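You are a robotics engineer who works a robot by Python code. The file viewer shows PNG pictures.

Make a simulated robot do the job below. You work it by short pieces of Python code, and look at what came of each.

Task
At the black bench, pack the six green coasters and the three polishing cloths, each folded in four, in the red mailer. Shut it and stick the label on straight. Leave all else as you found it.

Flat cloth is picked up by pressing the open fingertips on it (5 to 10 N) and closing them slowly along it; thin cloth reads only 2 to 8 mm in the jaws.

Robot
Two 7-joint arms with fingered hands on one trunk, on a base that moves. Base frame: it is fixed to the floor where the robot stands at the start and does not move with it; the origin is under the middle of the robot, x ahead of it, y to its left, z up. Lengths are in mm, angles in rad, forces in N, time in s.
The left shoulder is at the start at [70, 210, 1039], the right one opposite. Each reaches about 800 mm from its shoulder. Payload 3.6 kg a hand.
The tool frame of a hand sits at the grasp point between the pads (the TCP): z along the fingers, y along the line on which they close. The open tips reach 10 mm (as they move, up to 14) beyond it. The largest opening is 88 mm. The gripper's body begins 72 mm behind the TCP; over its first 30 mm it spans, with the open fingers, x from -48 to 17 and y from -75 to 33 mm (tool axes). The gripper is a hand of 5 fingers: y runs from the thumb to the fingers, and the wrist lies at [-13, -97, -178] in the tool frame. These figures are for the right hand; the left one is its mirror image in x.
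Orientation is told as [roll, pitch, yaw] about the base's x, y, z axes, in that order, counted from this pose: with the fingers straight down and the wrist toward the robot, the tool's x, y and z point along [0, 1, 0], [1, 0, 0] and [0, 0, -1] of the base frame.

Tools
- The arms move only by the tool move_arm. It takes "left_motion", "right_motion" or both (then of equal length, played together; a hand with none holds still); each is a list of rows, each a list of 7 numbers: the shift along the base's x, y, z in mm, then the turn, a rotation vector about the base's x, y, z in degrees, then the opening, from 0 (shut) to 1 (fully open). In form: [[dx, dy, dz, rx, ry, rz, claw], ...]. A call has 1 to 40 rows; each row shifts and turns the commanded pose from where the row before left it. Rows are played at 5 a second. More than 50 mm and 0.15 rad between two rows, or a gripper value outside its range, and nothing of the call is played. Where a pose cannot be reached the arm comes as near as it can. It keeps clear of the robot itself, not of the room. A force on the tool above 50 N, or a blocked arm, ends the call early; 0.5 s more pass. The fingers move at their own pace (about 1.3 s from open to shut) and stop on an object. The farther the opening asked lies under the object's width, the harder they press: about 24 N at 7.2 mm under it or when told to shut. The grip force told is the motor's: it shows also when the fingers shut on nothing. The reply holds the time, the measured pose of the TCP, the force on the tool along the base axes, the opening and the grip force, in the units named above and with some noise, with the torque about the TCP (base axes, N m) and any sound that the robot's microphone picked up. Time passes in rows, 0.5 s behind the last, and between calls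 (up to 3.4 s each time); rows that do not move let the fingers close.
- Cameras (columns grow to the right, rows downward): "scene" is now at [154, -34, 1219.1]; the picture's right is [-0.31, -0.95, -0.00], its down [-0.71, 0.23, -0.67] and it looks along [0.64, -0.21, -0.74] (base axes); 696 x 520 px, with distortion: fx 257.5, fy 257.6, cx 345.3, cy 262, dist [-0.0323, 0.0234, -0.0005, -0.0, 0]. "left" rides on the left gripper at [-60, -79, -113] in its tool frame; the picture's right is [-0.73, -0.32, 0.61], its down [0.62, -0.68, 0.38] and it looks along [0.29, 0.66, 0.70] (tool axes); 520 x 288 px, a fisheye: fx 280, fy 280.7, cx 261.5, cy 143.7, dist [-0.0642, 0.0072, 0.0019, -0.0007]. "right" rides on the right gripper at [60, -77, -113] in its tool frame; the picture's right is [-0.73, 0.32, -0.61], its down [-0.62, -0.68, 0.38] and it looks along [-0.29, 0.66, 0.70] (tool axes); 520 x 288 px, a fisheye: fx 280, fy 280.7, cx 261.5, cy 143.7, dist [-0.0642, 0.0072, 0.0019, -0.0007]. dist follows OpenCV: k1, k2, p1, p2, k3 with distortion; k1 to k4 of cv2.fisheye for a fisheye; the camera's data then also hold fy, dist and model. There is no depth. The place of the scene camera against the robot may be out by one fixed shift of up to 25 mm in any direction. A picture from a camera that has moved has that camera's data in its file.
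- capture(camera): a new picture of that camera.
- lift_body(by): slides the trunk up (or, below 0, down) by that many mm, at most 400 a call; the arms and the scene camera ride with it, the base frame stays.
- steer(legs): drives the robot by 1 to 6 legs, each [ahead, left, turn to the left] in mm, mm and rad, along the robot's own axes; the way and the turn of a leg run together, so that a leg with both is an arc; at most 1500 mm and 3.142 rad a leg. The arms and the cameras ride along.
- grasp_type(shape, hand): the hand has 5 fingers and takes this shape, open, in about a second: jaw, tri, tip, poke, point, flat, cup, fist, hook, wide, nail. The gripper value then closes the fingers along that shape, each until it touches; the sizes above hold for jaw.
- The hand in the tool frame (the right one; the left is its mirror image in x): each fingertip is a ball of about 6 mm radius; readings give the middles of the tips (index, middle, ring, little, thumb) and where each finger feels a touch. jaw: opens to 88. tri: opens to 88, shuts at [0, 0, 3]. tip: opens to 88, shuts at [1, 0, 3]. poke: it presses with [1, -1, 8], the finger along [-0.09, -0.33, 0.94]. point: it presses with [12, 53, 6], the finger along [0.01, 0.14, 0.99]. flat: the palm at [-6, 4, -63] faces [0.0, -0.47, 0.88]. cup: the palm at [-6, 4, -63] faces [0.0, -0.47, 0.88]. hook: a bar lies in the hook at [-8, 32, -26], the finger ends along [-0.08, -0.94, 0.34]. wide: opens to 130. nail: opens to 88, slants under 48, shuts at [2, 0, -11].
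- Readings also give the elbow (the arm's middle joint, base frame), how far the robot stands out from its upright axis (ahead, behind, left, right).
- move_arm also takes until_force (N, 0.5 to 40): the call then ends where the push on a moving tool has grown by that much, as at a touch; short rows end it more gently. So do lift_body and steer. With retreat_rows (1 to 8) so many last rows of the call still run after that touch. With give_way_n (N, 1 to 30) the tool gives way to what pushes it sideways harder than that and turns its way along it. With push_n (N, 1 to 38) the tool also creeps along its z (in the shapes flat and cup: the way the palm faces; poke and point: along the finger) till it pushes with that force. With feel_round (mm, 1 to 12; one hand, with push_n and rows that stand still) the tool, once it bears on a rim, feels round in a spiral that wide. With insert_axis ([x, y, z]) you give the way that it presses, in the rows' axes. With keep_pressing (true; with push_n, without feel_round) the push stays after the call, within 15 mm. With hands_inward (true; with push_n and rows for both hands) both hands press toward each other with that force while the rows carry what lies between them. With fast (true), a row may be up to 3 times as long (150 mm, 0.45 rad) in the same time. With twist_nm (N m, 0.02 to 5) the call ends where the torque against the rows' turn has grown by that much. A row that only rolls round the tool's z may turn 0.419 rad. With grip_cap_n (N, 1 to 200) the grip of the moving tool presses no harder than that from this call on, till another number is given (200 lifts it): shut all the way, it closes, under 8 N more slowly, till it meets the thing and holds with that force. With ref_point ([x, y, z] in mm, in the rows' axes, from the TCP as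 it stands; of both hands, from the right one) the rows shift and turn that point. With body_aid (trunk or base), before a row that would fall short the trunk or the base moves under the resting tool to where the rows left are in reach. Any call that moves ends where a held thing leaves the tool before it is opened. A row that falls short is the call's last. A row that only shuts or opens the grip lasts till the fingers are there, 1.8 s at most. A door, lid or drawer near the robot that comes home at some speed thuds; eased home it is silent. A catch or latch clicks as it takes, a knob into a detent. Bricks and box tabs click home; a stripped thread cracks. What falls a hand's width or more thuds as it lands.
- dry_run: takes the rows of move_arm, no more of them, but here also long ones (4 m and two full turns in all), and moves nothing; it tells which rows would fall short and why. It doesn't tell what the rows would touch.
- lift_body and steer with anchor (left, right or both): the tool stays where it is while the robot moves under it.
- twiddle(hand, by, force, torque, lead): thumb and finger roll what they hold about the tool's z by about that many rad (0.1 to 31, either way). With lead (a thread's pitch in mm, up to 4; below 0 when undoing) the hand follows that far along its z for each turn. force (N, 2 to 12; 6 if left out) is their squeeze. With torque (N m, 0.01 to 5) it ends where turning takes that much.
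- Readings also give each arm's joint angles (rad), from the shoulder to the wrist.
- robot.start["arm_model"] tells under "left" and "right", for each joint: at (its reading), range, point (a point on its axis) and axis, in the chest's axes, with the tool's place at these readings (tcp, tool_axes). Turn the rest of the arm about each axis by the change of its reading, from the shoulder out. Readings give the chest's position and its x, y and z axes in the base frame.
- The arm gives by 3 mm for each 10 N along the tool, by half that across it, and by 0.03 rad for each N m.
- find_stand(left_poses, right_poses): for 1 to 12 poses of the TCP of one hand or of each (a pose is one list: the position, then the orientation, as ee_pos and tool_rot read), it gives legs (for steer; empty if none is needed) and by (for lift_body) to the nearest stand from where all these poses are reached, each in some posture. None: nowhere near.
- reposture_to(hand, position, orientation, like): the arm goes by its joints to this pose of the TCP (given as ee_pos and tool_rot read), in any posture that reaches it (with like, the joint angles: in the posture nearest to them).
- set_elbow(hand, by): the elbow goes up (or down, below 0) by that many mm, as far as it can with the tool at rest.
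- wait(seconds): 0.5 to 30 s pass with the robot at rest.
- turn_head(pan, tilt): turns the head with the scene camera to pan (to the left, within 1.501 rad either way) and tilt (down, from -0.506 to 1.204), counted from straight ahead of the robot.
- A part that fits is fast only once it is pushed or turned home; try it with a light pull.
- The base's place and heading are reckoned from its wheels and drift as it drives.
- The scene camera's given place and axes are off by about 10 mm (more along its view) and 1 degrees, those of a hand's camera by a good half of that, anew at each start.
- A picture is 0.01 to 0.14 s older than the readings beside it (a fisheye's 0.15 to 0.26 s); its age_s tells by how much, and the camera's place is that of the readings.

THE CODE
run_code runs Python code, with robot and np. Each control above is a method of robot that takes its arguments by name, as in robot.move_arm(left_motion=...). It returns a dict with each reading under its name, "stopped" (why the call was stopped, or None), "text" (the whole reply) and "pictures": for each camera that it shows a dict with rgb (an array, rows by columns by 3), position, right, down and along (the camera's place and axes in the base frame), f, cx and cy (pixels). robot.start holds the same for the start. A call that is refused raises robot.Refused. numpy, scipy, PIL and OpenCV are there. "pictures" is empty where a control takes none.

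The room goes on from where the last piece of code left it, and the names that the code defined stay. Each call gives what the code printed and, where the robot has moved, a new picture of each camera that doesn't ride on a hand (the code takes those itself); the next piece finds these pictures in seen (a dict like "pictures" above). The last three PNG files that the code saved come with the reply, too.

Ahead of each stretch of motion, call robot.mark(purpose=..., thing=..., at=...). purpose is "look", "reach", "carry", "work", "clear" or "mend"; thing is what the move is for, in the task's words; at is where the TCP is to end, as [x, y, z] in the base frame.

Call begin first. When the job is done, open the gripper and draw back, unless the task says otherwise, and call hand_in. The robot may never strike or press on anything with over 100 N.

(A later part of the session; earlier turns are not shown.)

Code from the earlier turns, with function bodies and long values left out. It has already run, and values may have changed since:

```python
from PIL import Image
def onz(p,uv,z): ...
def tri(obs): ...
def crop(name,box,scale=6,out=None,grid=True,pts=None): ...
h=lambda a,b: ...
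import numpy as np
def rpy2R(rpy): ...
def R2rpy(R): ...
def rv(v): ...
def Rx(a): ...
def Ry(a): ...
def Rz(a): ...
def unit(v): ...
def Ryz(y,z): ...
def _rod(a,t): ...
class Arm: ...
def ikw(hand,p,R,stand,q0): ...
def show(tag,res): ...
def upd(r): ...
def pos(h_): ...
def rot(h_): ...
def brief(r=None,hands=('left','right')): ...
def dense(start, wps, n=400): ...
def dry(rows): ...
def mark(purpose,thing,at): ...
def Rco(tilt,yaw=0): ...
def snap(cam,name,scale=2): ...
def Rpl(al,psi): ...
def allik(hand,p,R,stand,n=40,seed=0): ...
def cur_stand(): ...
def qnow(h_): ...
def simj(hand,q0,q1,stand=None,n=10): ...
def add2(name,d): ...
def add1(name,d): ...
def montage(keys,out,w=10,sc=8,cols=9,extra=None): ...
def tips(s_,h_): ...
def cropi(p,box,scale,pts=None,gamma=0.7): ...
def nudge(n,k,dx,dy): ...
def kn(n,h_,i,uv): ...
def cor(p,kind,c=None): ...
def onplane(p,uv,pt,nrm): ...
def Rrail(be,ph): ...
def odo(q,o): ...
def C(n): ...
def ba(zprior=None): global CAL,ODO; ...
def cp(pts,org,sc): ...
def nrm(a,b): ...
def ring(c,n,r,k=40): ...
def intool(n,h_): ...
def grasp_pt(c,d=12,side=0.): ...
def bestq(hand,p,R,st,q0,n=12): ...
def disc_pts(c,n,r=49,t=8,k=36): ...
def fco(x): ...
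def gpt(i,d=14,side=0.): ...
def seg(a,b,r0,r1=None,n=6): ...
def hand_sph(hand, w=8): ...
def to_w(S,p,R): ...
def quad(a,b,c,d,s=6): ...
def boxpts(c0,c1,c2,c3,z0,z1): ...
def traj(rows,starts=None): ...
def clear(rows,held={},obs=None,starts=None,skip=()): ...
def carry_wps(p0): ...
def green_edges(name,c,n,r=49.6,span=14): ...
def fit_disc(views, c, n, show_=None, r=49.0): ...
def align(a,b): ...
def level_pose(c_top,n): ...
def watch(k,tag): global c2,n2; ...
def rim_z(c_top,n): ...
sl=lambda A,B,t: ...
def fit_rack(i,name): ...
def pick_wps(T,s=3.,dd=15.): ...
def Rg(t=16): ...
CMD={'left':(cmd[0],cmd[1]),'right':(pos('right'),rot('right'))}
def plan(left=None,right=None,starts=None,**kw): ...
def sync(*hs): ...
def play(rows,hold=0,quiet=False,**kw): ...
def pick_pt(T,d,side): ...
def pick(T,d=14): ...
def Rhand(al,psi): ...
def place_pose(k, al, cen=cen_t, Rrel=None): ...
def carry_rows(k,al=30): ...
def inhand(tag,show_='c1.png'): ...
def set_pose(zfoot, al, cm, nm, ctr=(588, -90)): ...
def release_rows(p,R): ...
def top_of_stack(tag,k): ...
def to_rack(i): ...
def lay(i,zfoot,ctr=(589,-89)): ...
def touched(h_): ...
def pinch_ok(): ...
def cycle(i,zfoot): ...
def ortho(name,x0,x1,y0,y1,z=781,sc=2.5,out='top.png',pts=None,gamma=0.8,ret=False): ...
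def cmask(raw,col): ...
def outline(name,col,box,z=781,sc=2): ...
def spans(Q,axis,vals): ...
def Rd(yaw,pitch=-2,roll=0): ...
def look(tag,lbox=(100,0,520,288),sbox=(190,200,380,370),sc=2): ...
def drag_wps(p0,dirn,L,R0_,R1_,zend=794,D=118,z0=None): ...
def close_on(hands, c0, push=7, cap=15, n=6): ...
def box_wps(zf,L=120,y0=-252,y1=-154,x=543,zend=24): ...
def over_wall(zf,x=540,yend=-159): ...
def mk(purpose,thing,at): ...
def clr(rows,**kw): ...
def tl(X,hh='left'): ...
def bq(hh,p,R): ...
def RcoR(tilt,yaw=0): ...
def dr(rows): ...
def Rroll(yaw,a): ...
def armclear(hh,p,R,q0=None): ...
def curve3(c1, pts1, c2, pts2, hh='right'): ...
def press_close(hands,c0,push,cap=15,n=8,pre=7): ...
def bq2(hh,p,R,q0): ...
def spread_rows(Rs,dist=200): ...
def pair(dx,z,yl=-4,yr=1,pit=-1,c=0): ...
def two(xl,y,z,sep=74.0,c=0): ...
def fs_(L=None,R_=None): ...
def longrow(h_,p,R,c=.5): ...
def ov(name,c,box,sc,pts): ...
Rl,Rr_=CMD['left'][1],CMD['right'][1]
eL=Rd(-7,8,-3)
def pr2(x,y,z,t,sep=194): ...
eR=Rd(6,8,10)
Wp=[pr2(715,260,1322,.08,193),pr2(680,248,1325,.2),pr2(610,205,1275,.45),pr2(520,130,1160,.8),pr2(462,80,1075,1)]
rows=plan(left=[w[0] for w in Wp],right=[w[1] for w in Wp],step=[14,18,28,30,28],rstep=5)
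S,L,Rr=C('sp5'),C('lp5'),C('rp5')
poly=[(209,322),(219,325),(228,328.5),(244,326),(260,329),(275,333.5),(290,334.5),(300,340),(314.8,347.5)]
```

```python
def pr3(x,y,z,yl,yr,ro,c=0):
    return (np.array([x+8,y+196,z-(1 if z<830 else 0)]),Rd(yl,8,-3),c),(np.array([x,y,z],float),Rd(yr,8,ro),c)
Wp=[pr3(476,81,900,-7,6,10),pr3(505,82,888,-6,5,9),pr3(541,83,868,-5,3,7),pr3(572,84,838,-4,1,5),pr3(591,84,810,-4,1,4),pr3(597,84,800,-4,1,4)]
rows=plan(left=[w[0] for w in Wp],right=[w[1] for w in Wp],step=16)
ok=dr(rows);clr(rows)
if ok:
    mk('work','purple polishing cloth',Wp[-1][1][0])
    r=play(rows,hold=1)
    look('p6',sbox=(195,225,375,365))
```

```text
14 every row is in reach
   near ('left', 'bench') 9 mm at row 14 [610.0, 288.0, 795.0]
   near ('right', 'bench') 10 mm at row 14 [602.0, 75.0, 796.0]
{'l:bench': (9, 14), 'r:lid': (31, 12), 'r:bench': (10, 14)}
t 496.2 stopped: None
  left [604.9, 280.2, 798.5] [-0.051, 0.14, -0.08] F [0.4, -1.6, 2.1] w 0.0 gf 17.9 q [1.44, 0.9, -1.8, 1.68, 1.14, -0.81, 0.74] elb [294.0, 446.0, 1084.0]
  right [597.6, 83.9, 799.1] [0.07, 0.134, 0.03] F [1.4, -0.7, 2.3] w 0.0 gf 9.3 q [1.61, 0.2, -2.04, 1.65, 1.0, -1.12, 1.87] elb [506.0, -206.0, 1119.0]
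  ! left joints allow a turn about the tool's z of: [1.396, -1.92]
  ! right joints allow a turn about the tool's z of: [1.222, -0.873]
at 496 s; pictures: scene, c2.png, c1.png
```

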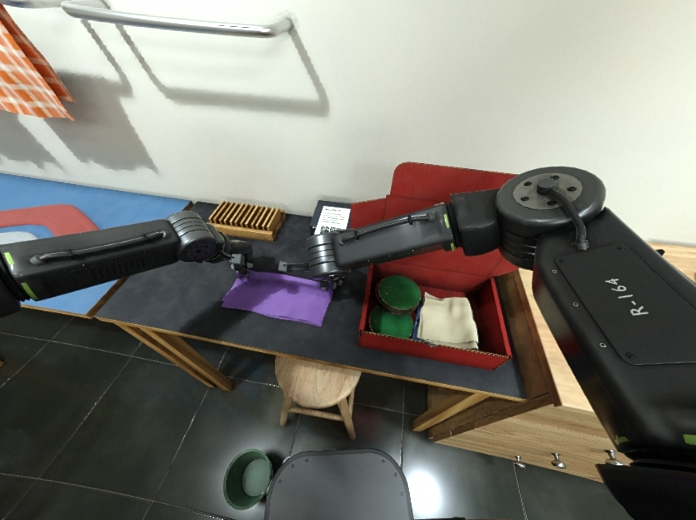

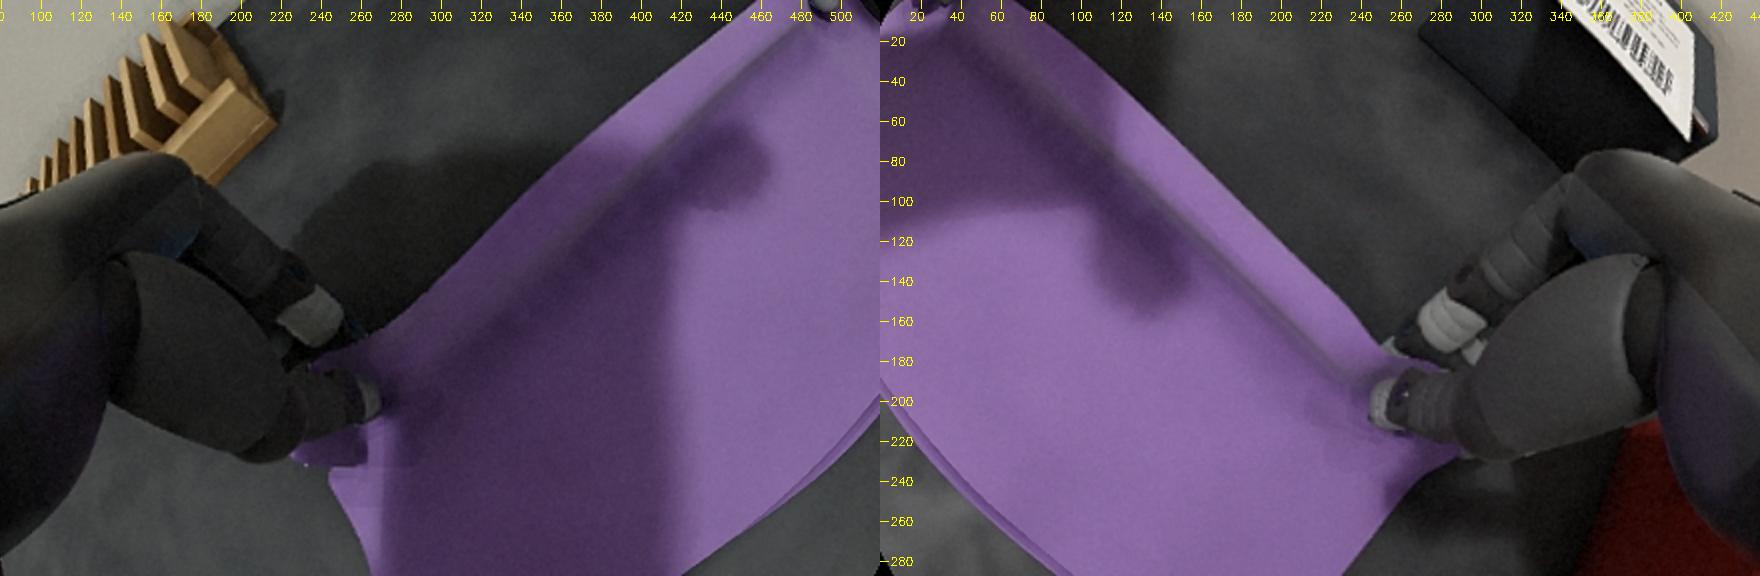

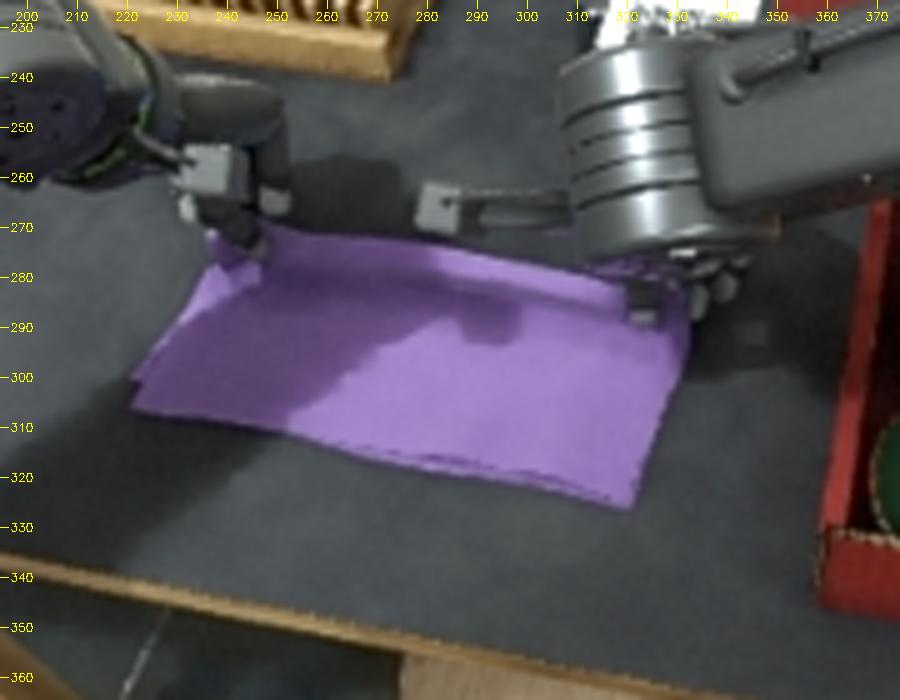

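```python
S=C('sp6')
for uv in [(220.7,306.3),(221,300.5),(321,326.3),(275,318),(275,316)]:print(uv,onz(S,uv,783).round(0))
pl,Rl=CMD['left'];pr,Rr_=CMD['right']
RlF=Rd(-92,-1);RrF=Rd(87,-1)
r1=plan(left=[(pl+[6,0,1],Rl,.2),(pl+[12,0,5],Rl,.36),(pl+[15,0,14],Rl,.46),(pl+[12,4,34],Rl,.5)],
        right=[(pr+[6,0,1],Rr_,.2),(pr+[11,1,5],Rr_,.36),(pr+[12,4,14],Rr_,.44),(pr+[4,16,34],Rr_,.48)],n=7)
s1={'left':(pl+[12,4,34],Rl,.5),'right':(pr+[4,16,34],Rr_,.48)}
r2=plan(left=[(np.array([572,285,858.]),sl(Rl,RlF,.3),.58),(np.array([524,244,860.]),sl(Rl,RlF,.88),.65),(np.array([520,196,848.]),RlF,.68)],
        right=[(np.array([592,125,856.]),sl(Rr_,RrF,.35),.56),(np.array([594,156,858.]),sl(Rr_,RrF,.88),.65),(np.array([596,188,848.]),RrF,.68)],starts=s1,step=30,rstep=8)
rows={k:r1[k]+r2[k] for k in r1}
ok=dr(rows);clr(rows)
```

```text
(220.7, 306.3) [509. 314. 783.]
(221, 300.5) [524. 320. 783.]
(321, 326.3) [493.  74. 783.]
(275, 318) [498. 180. 783.]
(275, 316) [503. 182. 783.]
21 every row is in reach
   near ('left', 'bench') 8 mm at row 2 [620.0, 288.0, 794.0]
   near ('right', 'bench') 8 mm at row 2 [612.0, 75.0, 794.0]
   near ('left', 'right') 14 mm at row 20 [555.0, 194.0, 915.0]
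   near ('right', 'lid') 21 mm at row 19 [594.0, 63.0, 1031.0]
{'l:bench': (8, 2), 'r:lid': (21, 19), 'r:disp': (38, 5), 'r:bench': (8, 2), 'l:right': (14, 20)}
at 496 s; pictures: scene
```

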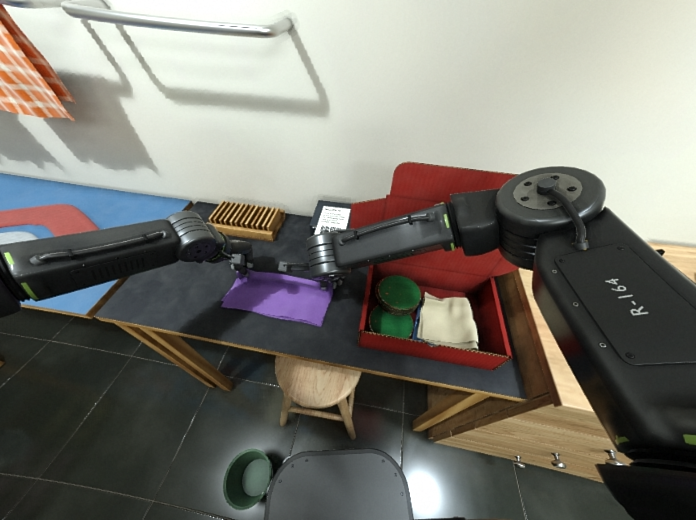

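```python
mk('reach','purple polishing cloth',[596,188,848])
r=play(rows,hold=1)
look('p7',sbox=(195,225,375,365))
```

```text
t 501.3 stopped: None
  left [520.5, 196.8, 847.5] [0.0, -0.019, -1.606] F [0.1, 2.0, 3.2] w 62.3 gf 0.0 q [1.39, 0.92, -1.63, 1.73, 2.04, -1.05, -1.16] elb [290.0, 447.0, 1081.0]
  right [596.5, 188.2, 846.7] [0.003, -0.023, 1.518] F [0.8, 1.2, 4.2] w 61.6 gf 0.0 q [1.51, 0.12, -1.81, 1.26, 1.79, -0.67, -0.32] elb [502.0, -181.0, 1095.0]
  ! left joints allow a turn about the tool's z of: [1.396, -2.793]
  ! right joints allow a turn about the tool's z of: [0.175, -0.698]
at 501 s; pictures: scene, c2.png, c1.png
```

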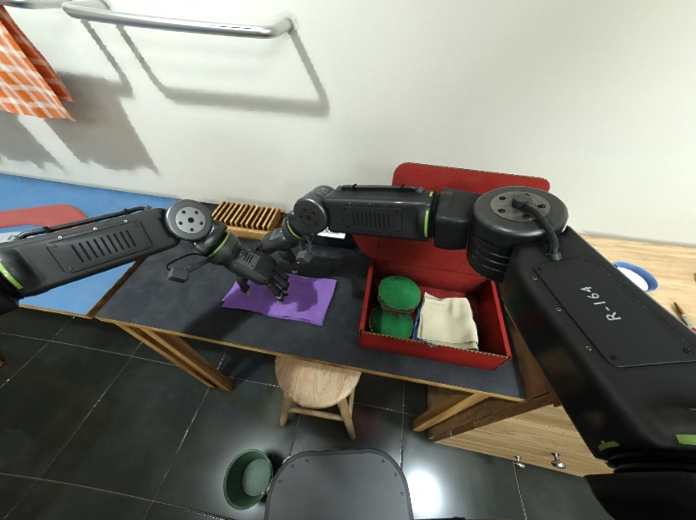

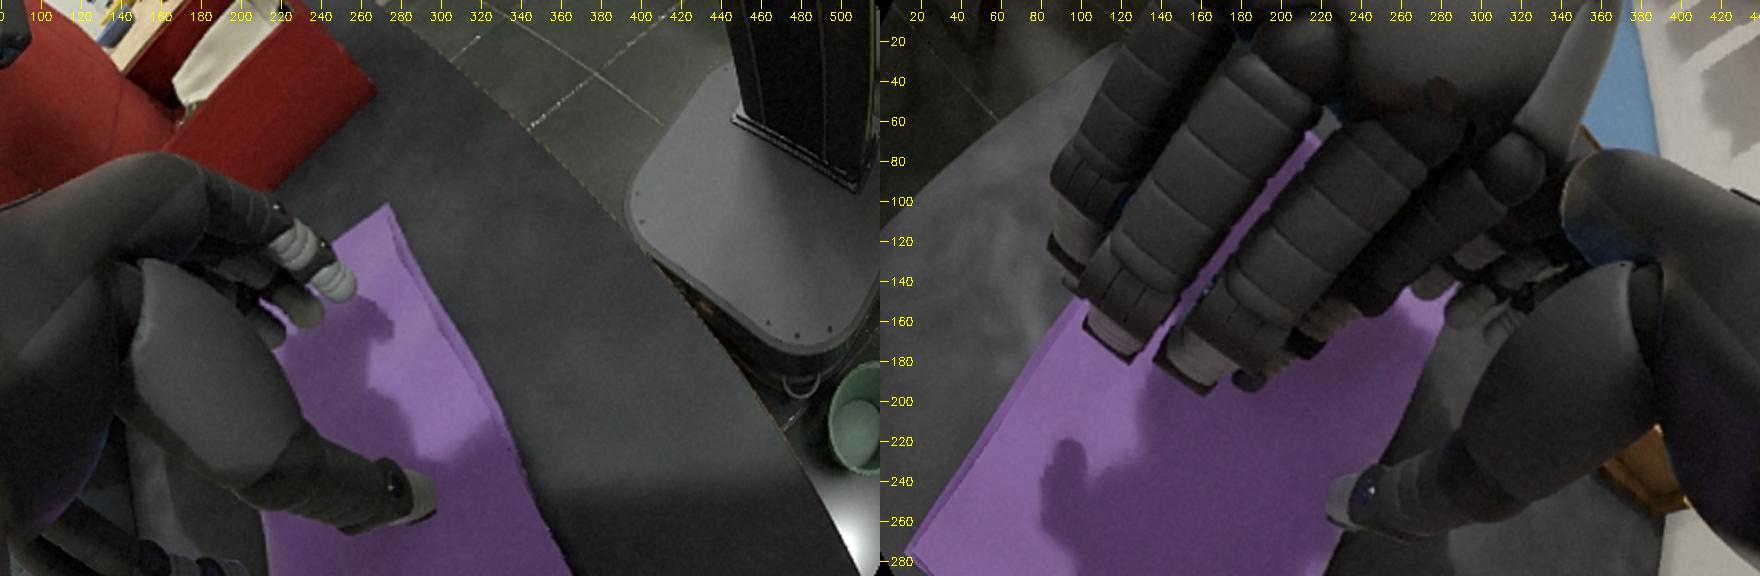

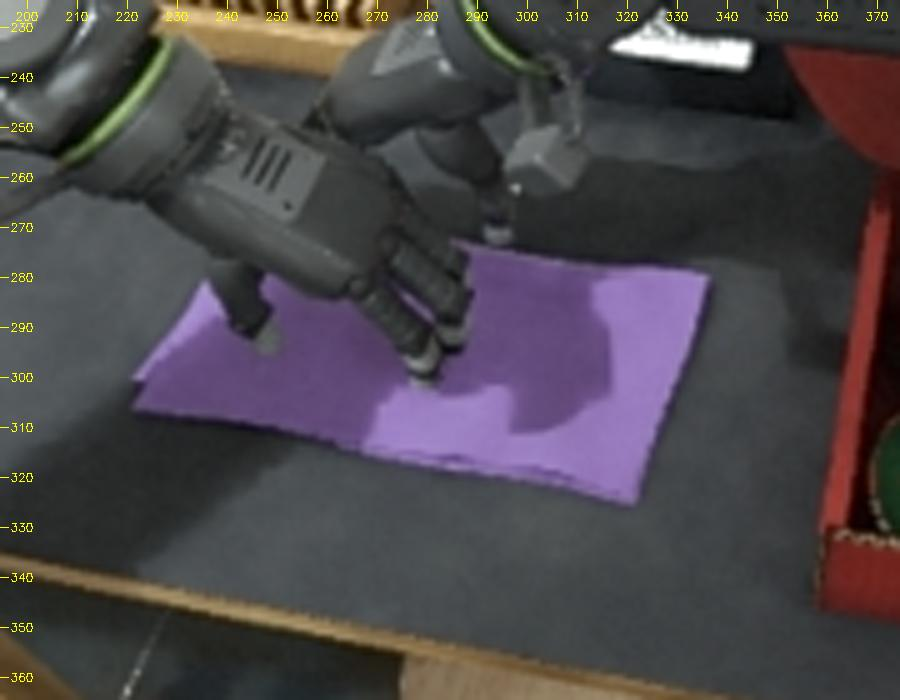

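```python
S,L,Rr=C('sp7'),C('lp7'),C('rp7')
for uv in [(336.5,279.5),(312,277),(287,273),(221.3,306.3),(221.2,300.5),(235.5,281),(321.8,325.3),(329,303),(275,317.5),(250,310.5)]:print('S',uv,onz(S,uv,783).round(0),onz(S,uv,788).round(0))
for uv in [(286,145),(270,188),(252,222),(222,285),(100,148),(13,275),(60,207)]:print('R',uv,onz(Rr,uv,783).round(0),onz(Rr,uv,788).round(0))
for uv in [(273,101),(310,165),(340,240),(366,287),(214,285)]:print('L',uv,onz(L,uv,783).round(0),onz(L,uv,788).round(0))
```

```text
S (336.5, 279.5) [625.  60. 783.] [622.  59. 788.]
S (312, 277) [624. 122. 783.] [620. 121. 788.]
S (287, 273) [627. 189. 783.] [623. 187. 788.]
S (221.3, 306.3) [510. 313. 783.] [507. 310. 788.]
S (221.2, 300.5) [524. 320. 783.] [522. 317. 788.]
S (235.5, 281) [583. 309. 783.] [580. 306. 788.]
S (321.8, 325.3) [497.  73. 783.] [494.  72. 788.]
S (329, 303) [555.  67. 783.] [552.  66. 788.]
S (275, 317.5) [500. 181. 783.] [498. 179. 788.]
S (250, 310.5) [509. 243. 783.] [506. 241. 788.]
R (286, 145) [639. 293. 783.] [636. 288. 788.]
R (270, 188) [637. 240. 783.] [634. 236. 788.]
R (252, 222) [631. 203. 783.] [628. 200. 788.]
R (222, 285) [626. 146. 783.] [623. 145. 788.]
R (100, 148) [508. 182. 783.] [508. 180. 788.]
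R (13, 275) [501.  76. 783.] [502.  77. 788.]
R (60, 207) [508. 133. 783.] [508. 132. 788.]
L (273, 101) [500.  77. 783.] [499.  83. 788.]
L (310, 165) [503. 162. 783.] [502. 166. 788.]
L (340, 240) [513. 226. 783.] [511. 228. 788.]
L (366, 287) [513. 265. 783.] [511. 265. 788.]
L (214, 285) [633. 201. 783.] [628. 204. 788.]
at 501 s; pictures: none, as the robot has not moved
```

```python
RlF=Rd(-95,-1);RrF=Rd(85,-1)
rows=plan(left=[(np.array([526,193.5,818.]),RlF,.68),(np.array([527,193,793.]),RlF,.68)],right=[(np.array([602,185.5,818.]),RrF,.68),(np.array([603,185,793.]),RrF,.68)],step=18)
clr(rows);print(armclear('right',[603,185,792],RrF))
if dr(rows):
    mk('reach','purple polishing cloth',[603,185,791])
    r=play(rows)
    mk('work','purple polishing cloth',[603,185,791])
    r=press_close(['left','right'],.68,10,pre=5)
    look('p8',sbox=(195,225,375,365))
```

```text
near ('right', 'bench') 3 mm at row 5 [616.0, 219.0, 789.0]
   near ('left', 'bench') 4 mm at row 5 [531.0, 229.0, 791.0]
   near ('left', 'right') 14 mm at row 1 [554.0, 193.0, 916.0]
   near ('right', 'lid') 17 mm at row 5 [608.0, 83.0, 967.0]
{'l:bench': (4, 5), 'r:lid': (17, 5), 'r:bench': (3, 5), 'l:right': (14, 1)}
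(0.51, array([ 1.2 ,  0.11, -1.49,  1.15,  1.44, -0.82, -0.36]), {'lid': 59, 'box': 127, 'disp': 113})
5 every row is in reach
t 502.8 stopped: None
  left [527.1, 193.3, 792.5] [-0.004, -0.023, -1.662] F [0.1, 1.3, 3.7] w 62.6 gf 8.4 q [1.28, 0.83, -1.63, 1.6, 2.03, -1.03, -1.31] elb [304.0, 432.0, 1053.0]
  right [603.5, 185.2, 791.7] [0.002, -0.019, 1.484] F [0.5, 1.2, 4.9] w 61.6 gf 0.1 q [1.42, 0.09, -1.85, 1.17, 1.77, -0.6, -0.36] elb [497.0, -172.0, 1065.0]
  ! left joints allow a turn about the tool's z of: [1.396, -0.698]
  ! right joints allow a turn about the tool's z of: [0.0, -0.698]
t 510.6 stopped: None
  left [527.3, 192.5, 790.1] [0.0, -0.021, -1.66] F [0.4, 0.5, 11.3] w 10.3 gf 15.2 q [1.27, 0.83, -1.63, 1.59, 2.02, -1.03, -1.31] elb [304.0, 431.0, 1051.0]
  right [603.0, 184.6, 790.2] [0.0, -0.024, 1.483] F [1.0, 1.0, 10.5] w 9.9 gf 14.7 q [1.41, 0.09, -1.85, 1.16, 1.77, -0.59, -0.36] elb [496.0, -172.0, 1062.0]
  ! left_mean force: [-0.02, 0.8, 9.24]
  ! right_mean force: [0.39, 1.67, 9.56]
  ! left joints allow a turn about the tool's z of: [1.222, -0.698]
  ! right joints allow a turn about the tool's z of: [0.0, -0.698]
left [[-4.1, 9.0, 1.8], [9.3, 10.3, 2.3], [22.8, 7.7, -0.6], [35.5, 8.2, -9.6], [-1.0, -4.2, -0.4]]
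right [[5.4, 10.8, 2.5], [-9.2, 11.1, 2.3], [-23.6, 6.8, -0.1], [-36.1, 7.9, -9.2], [1.4, -3.2, -0.4]]
at 511 s; pictures: scene, c2.png, c1.png
```

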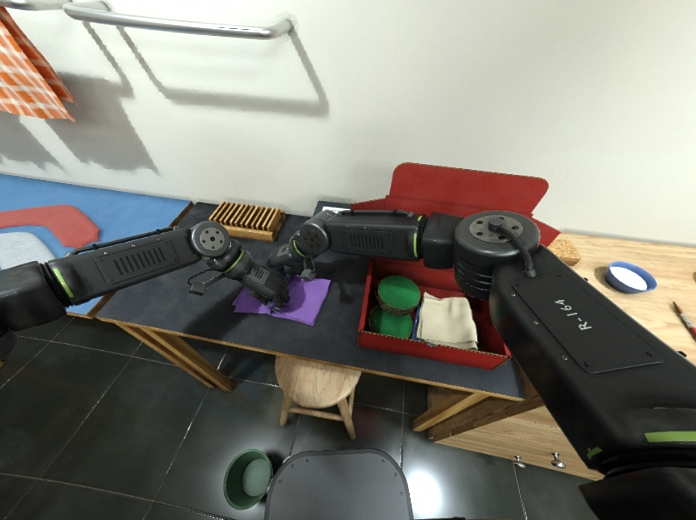

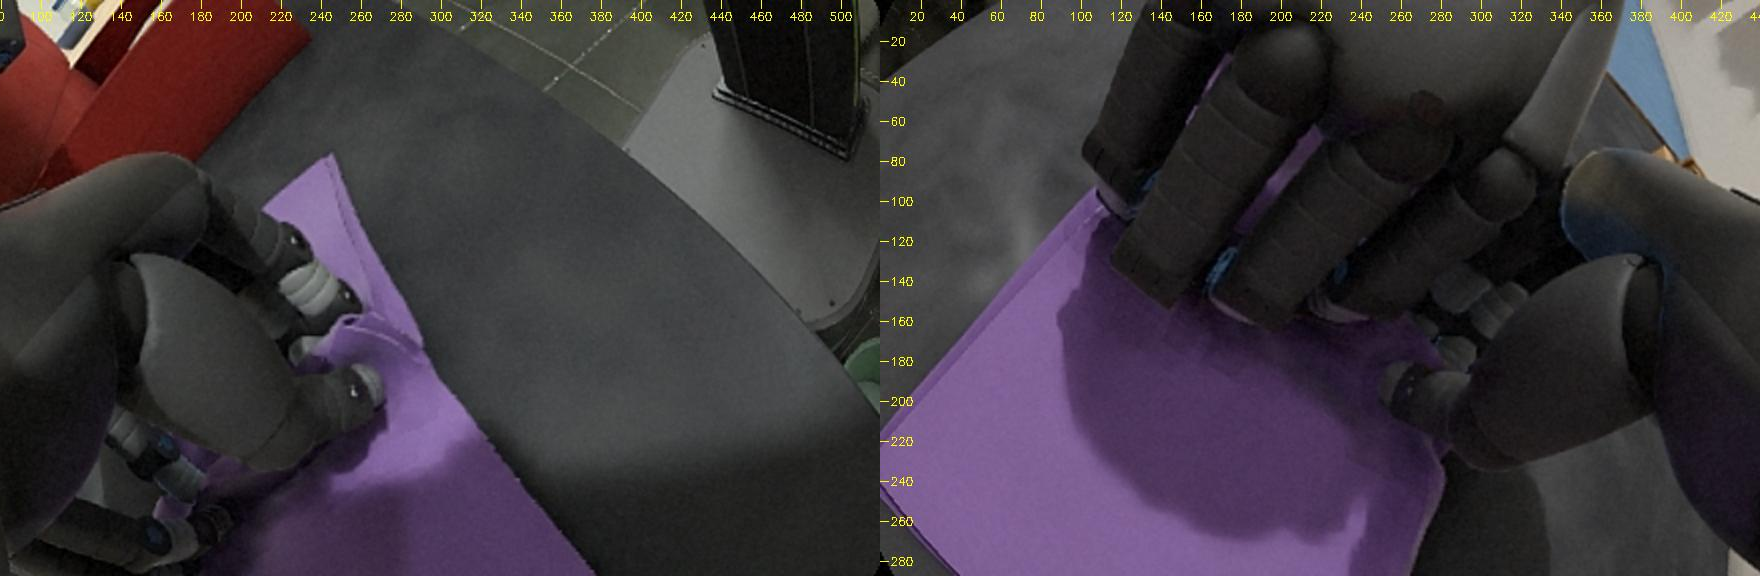

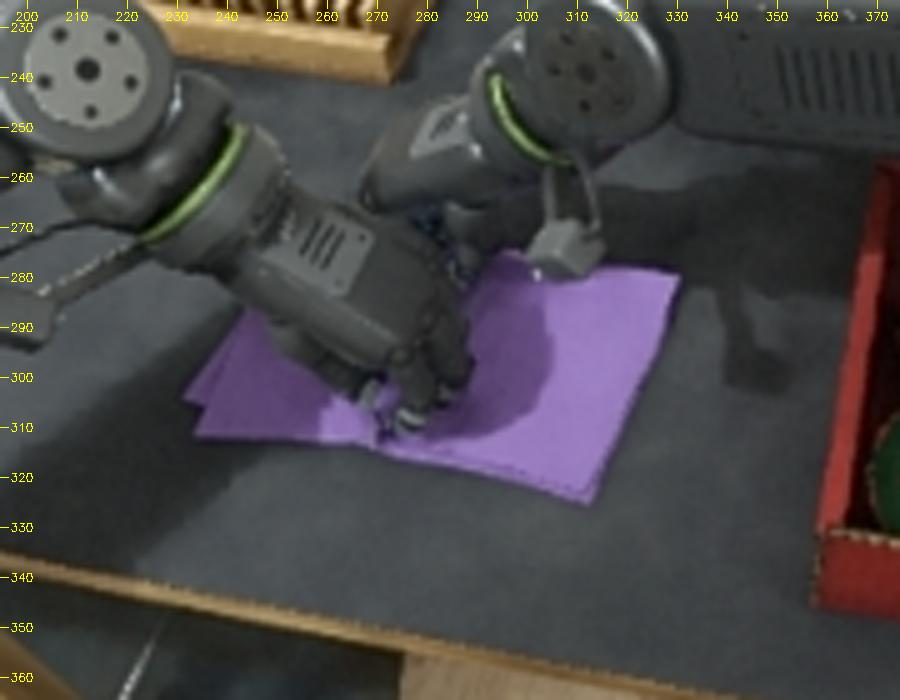

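```python
sync('left','right')
mk('work','purple polishing cloth',[582,185,920])
dz=[2,3,5,9,14,18,20,20,18,14,8,3]
dx=[0,0,0,0,-1,-2,-3,-3,-3,-3,-3,-2]
r=play({'left_motion':[[a,0,d,0,0,0,0] for a,d in zip(dx,dz)],'right_motion':[[a,0,d,0,0,0,0] for a,d in zip(dx,dz)]},hold=1,grip_cap_n=18)
look('p9',sbox=(195,225,375,365))
```

```text
left is off its command by [ 0.2  0.8 -3.2]
   right is off its command by [ 0.2  1.  -3.1]
t 513.5 stopped: None
  left [507.5, 193.3, 920.9] [-0.002, -0.019, -1.662] F [2.1, 1.3, 2.6] w 4.8 gf 18.8 q [1.49, 0.95, -1.54, 1.82, 2.09, -1.2, -1.09] elb [283.0, 454.0, 1106.0]
  right [583.2, 185.6, 921.1] [0.0, -0.019, 1.485] F [-1.1, 1.3, 3.9] w 7.4 gf 17.7 q [1.66, 0.17, -1.77, 1.41, 1.78, -0.74, -0.14] elb [504.0, -195.0, 1143.0]
  ! left joints allow a turn about the tool's z of: [1.047, -2.793]
  ! right joints allow a turn about the tool's z of: [1.396, -0.873]
at 515 s; pictures: scene, c2.png, c1.png
```

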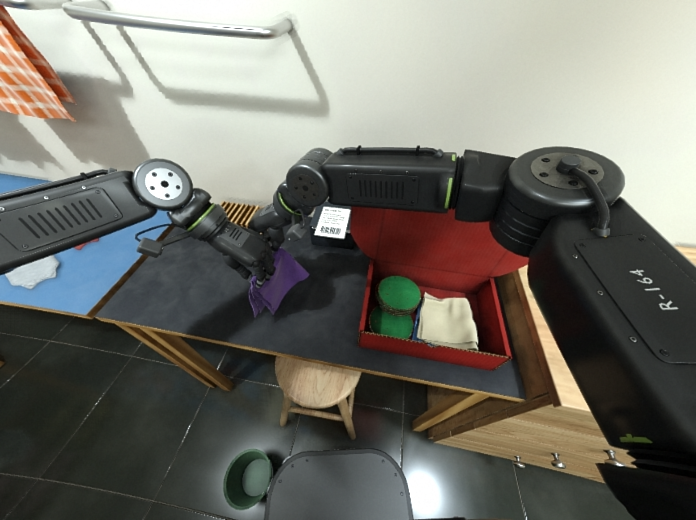

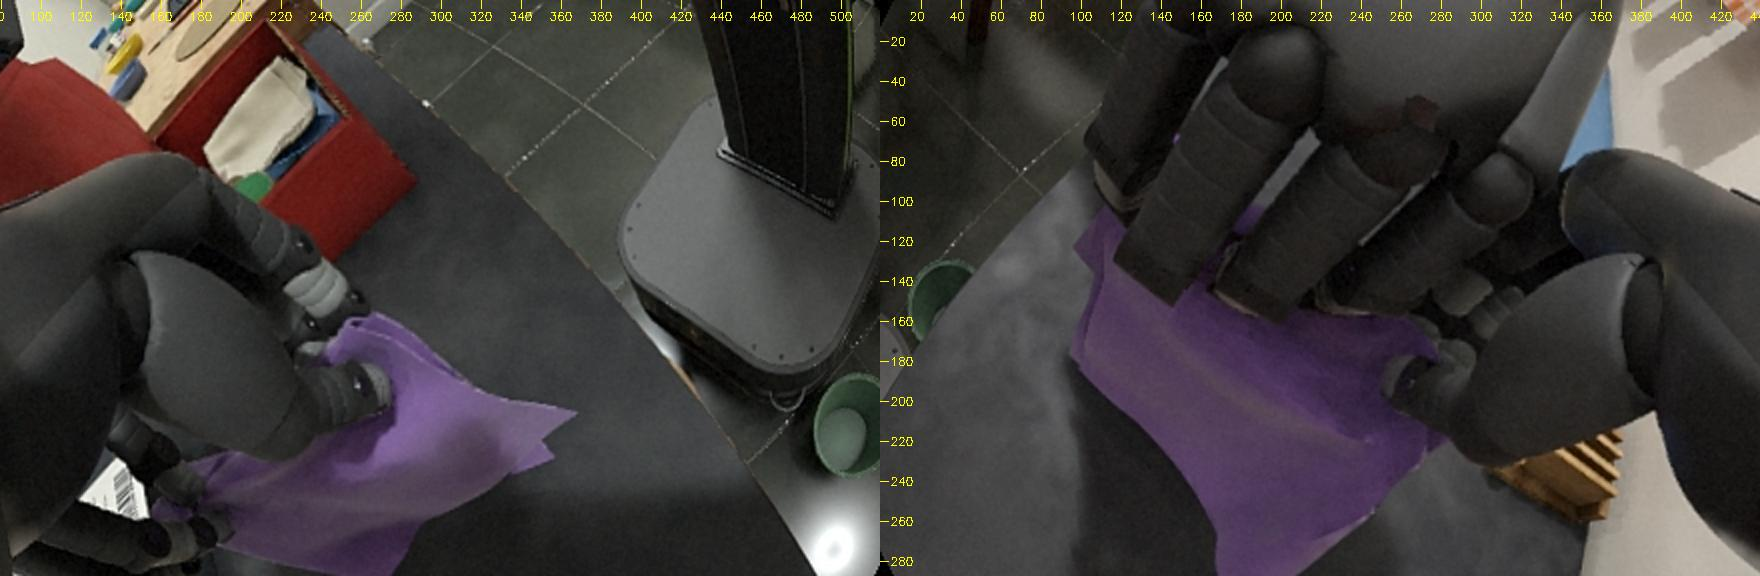

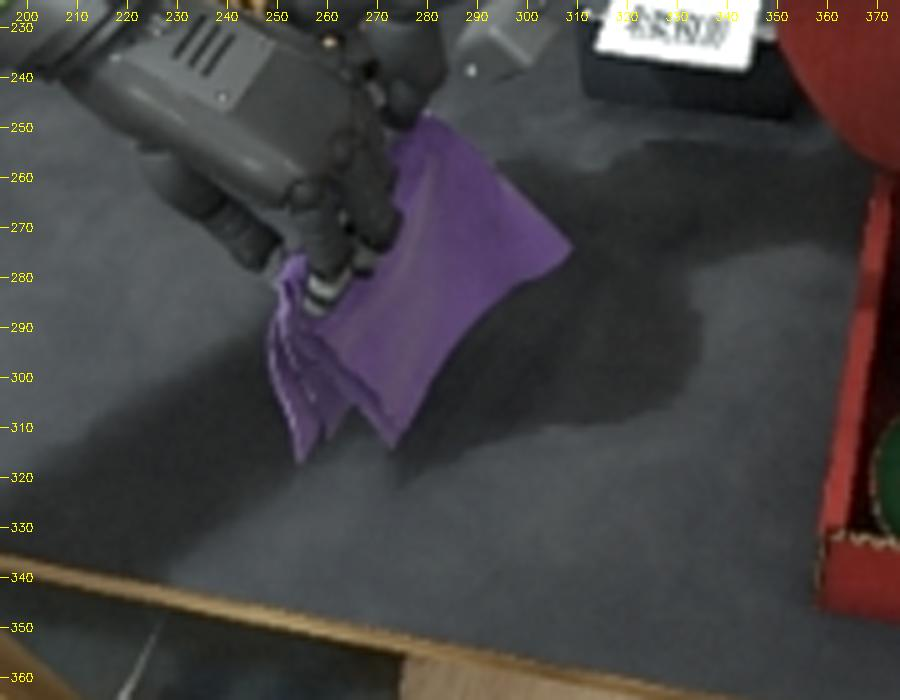

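```python
sync()
RLm=Ry(-4)@Rd(-92.7,-1);RRm=Ry(-4)@Rd(86,-1)
def two(xl,y,z,sep=76.0,c=0):
    d=np.array([np.cos(np.radians(-3.5)),np.sin(np.radians(-3.5)),0])
    pl=np.array([xl,y,z],float);return (pl,RLm,c),(pl+d*sep,RRm,c)
path=[(506,75,922),(504,-15,905),(502,-80,889),(501,-115,877),(499,-152,865),(498,-190,853),(497,-224,842)]
W=[two(*p) for p in path]
rows=plan(left=[w[0] for w in W],right=[w[1] for w in W],step=18)
ok=dr(rows);clr(rows)
if ok:
    mk('carry','purple polishing cloth',(497,-224,842))
    r=play(plan(left=[w[0] for w in W[:3]],right=[w[1] for w in W[:3]],step=18))
    look('p10',sbox=(330,220,520,380))
```

```text
26 every row is in reach
   near ('left', 'right') 14 mm at row 1 [540.0, 184.0, 994.0]
   near ('right', 'lid') 18 mm at row 26 [567.0, -329.0, 1018.0]
   near ('right', 'box') 19 mm at row 26 [608.0, -226.0, 856.0]
   near ('left', 'box') 21 mm at row 26 [489.0, -255.0, 866.0]
{'l:box': (21, 26), 'r:box': (19, 26), 'r:lid': (18, 26), 'r:stack': (44, 21), 'l:right': (14, 1)}
t 519.5 stopped: None
  left [501.7, -79.5, 888.7] [0.073, -0.012, -1.614] F [2.1, 1.0, 3.1] w 3.9 gf 18.5 q [1.53, 0.27, -1.69, 1.8, 1.63, -0.8, -0.34] elb [414.0, 296.0, 1103.0]
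  right [577.6, -85.1, 889.9] [-0.068, -0.024, 1.501] F [-1.6, 0.7, 4.0] w 7.4 gf 18.0 q [1.67, 1.01, -1.86, 1.99, 1.78, -0.72, -0.51] elb [424.0, -433.0, 1130.0]
  ! left joints allow a turn about the tool's z of: [1.396, -2.269]
  ! right joints allow a turn about the tool's z of: [1.396, -1.92]
at 520 s; pictures: scene, c2.png, c1.png
```

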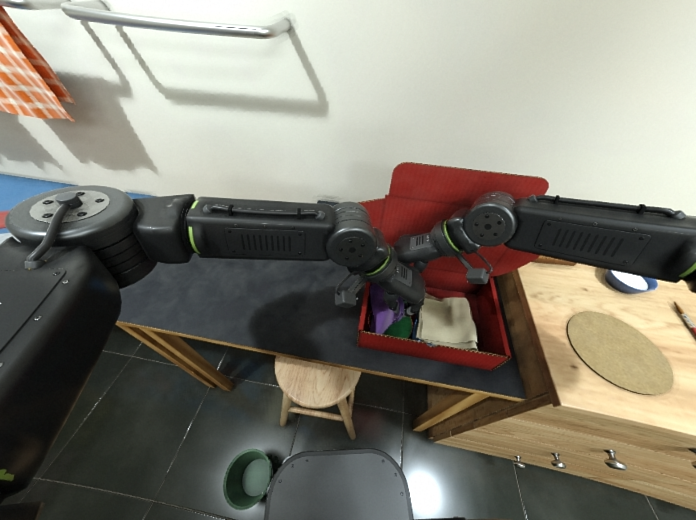

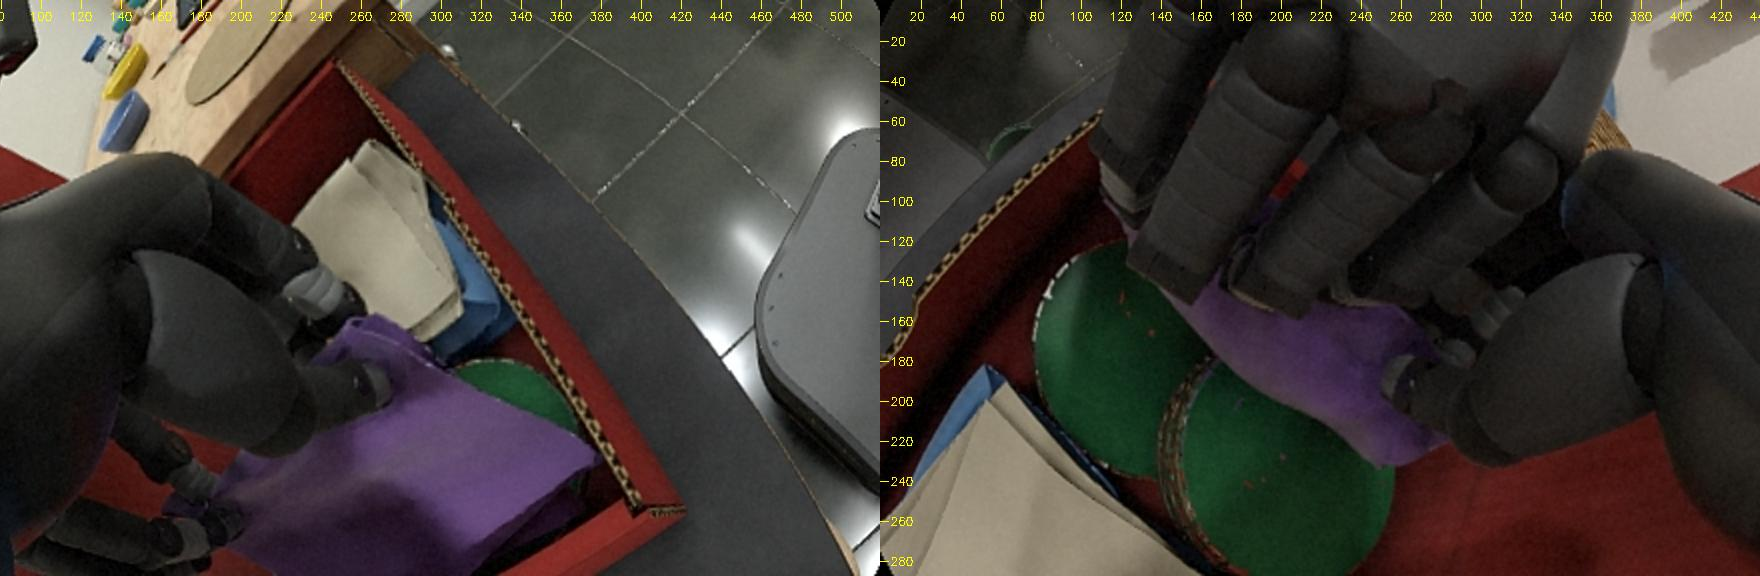

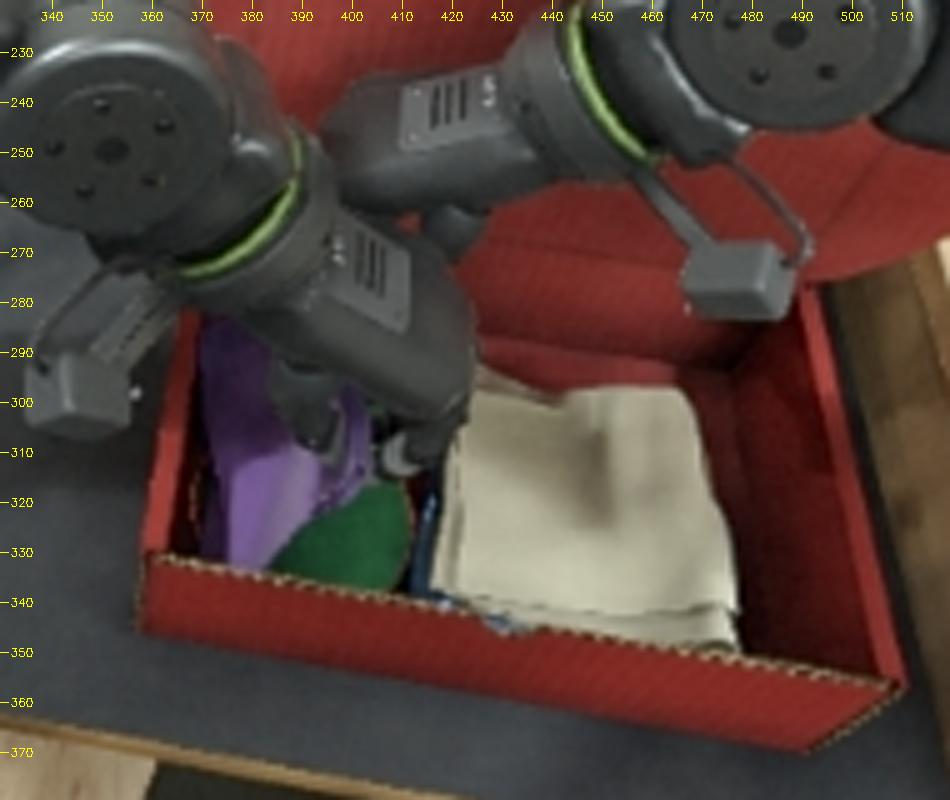

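```python
rows=plan(left=[w[0] for w in W[3:]],right=[w[1] for w in W[3:]],step=18)
if dr(rows):
    r=play(rows)
    look('p11',sbox=(330,220,520,380))
```

```text
10 every row is in reach
t 522.2 stopped: None
  left [497.0, -223.5, 841.2] [0.073, -0.011, -1.614] F [1.8, 1.4, 2.9] w 3.9 gf 17.8 q [1.29, -0.18, -1.6, 1.39, 1.39, -0.88, -0.28] elb [421.0, 158.0, 1036.0]
  right [572.6, -229.1, 842.2] [-0.068, -0.024, 1.501] F [-1.0, 1.3, 4.2] w 7.4 gf 17.9 q [1.57, 1.35, -1.89, 1.92, 2.02, -0.79, -1.08] elb [341.0, -497.0, 1109.0]
  ! left joints allow a turn about the tool's z of: [0.698, -1.396]
  ! right joints allow a turn about the tool's z of: [0.524, -2.443]
at 522 s; pictures: scene, c2.png, c1.png
```

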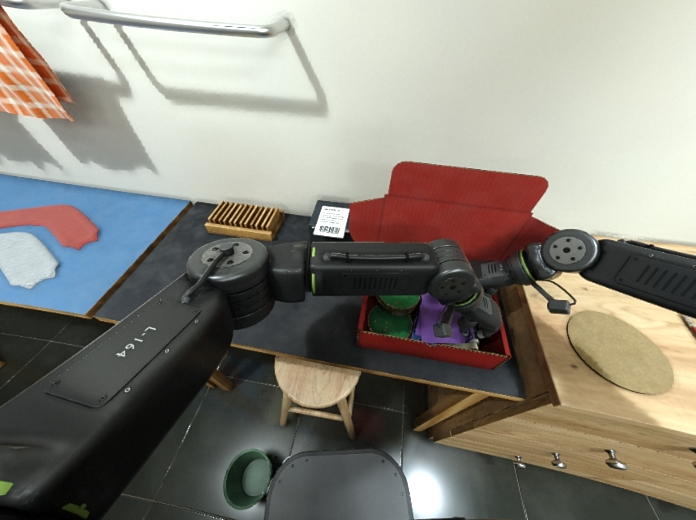

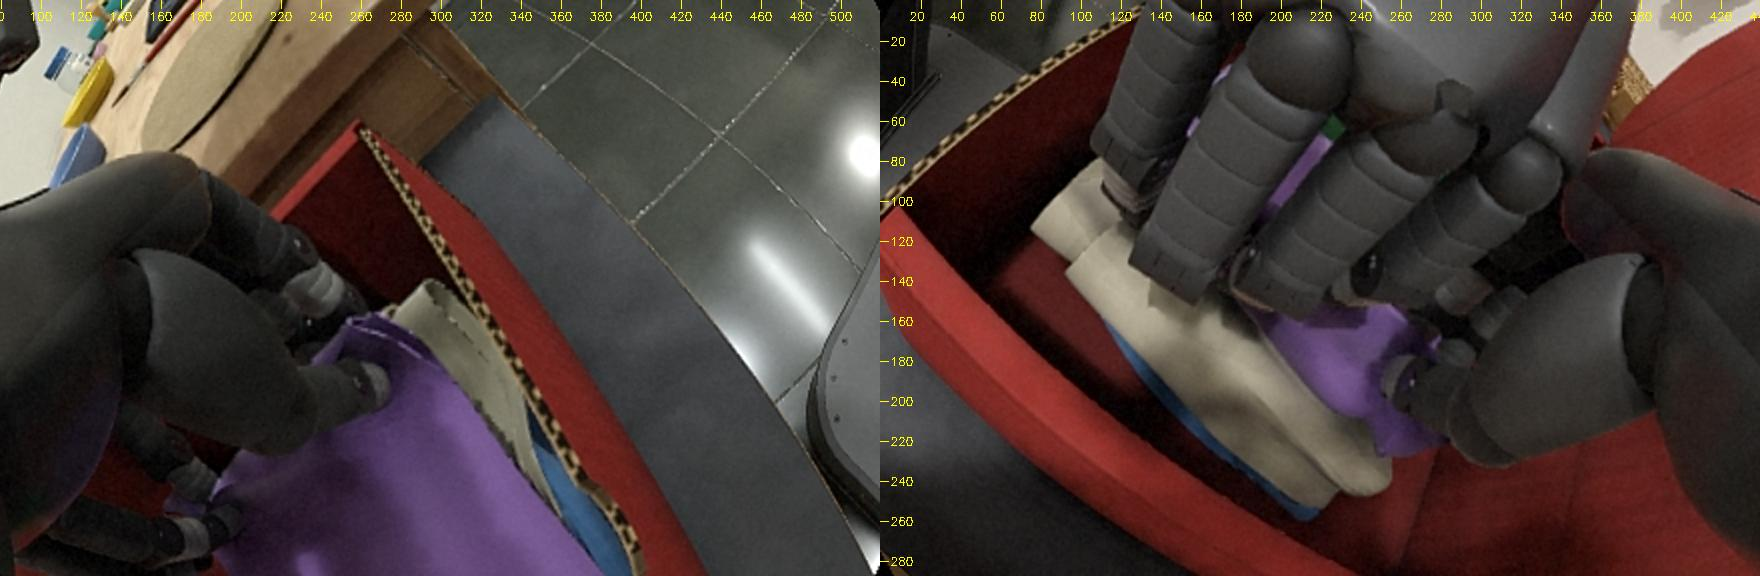

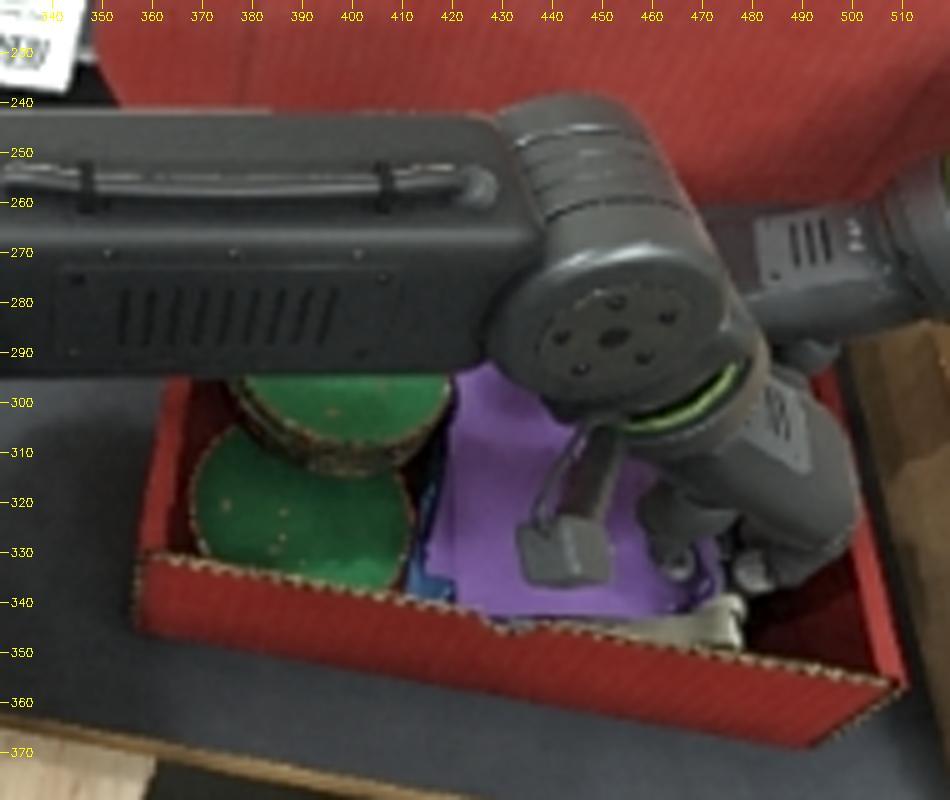

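```python
pl,pr=CMD['left'][0].copy(),CMD['right'][0].copy()
Lw=[(pl+[0,-2,6],RLm,.3),(pl+[-2,-2,40],RLm,.34),(pl+[-8,5,75],RLm,.4),(np.array([478,-110,950.]),RLm,.45),(np.array([480,50,965.]),Rd(-80),.5)]
Rw=[(pr+[0,0,6],RRm,.28),(pr+[-2,0,40],RRm,.32),(pr+[-8,0,75],RRm,.34),(pr+[-22,-6,105],RRm,.35),(pr+[-50,-25,122],Rd(82,-1),.35)]
rows=plan(left=Lw,right=Rw,step=30)
rows['left_motion']=[[0,0,0,0,0,0,.15],[0,0,0,0,0,0,.28]]+[list(r_[:6])+[max(r_[6],.3)] for r_ in rows['left_motion']]
rows['right_motion']=[[0,0,0,0,0,0,.16],[0,0,0,0,0,0,.28]]+[list(r_[:6])+[max(r_[6],.3)] for r_ in rows['right_motion']]
ok=dr(rows);clr(rows)
if ok:
    mk('clear','purple polishing cloth',Lw[-1][0])
    r=play(rows)
    look('p12',sbox=(330,140,580,380))
```

```text
17 every row is in reach
   near ('left', 'right') 14 mm at row 7 [516.0, -228.0, 988.0]
   near ('right', 'box') 17 mm at row 2 [568.0, -263.0, 869.0]
   near ('left', 'box') 17 mm at row 3 [489.0, -259.0, 867.0]
   near ('right', 'lid') 18 mm at row 1 [566.0, -330.0, 1018.0]
{'l:box': (17, 3), 'r:box': (17, 2), 'r:lid': (18, 1), 'l:right': (14, 7)}
t 527.2 stopped: None
  left [479.6, 50.2, 964.4] [0.002, -0.03, -1.395] F [0.0, 0.9, 2.4] w 43.0 gf 0.1 q [1.49, 0.72, -1.4, 2.1, 1.71, -1.03, -0.23] elb [338.0, 412.0, 1103.0]
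  right [523.2, -254.0, 964.5] [-0.002, -0.019, 1.431] F [0.6, 1.2, 4.1] w 28.3 gf 0.0 q [1.78, 1.57, -1.7, 2.11, 2.07, -1.14, -0.81] elb [279.0, -522.0, 1122.0]
  ! left joints allow a turn about the tool's z of: [1.571, -3.316]
  ! right joints allow a turn about the tool's z of: [1.222, -0.524]
at 527 s; pictures: scene, c2.png, c1.png
```

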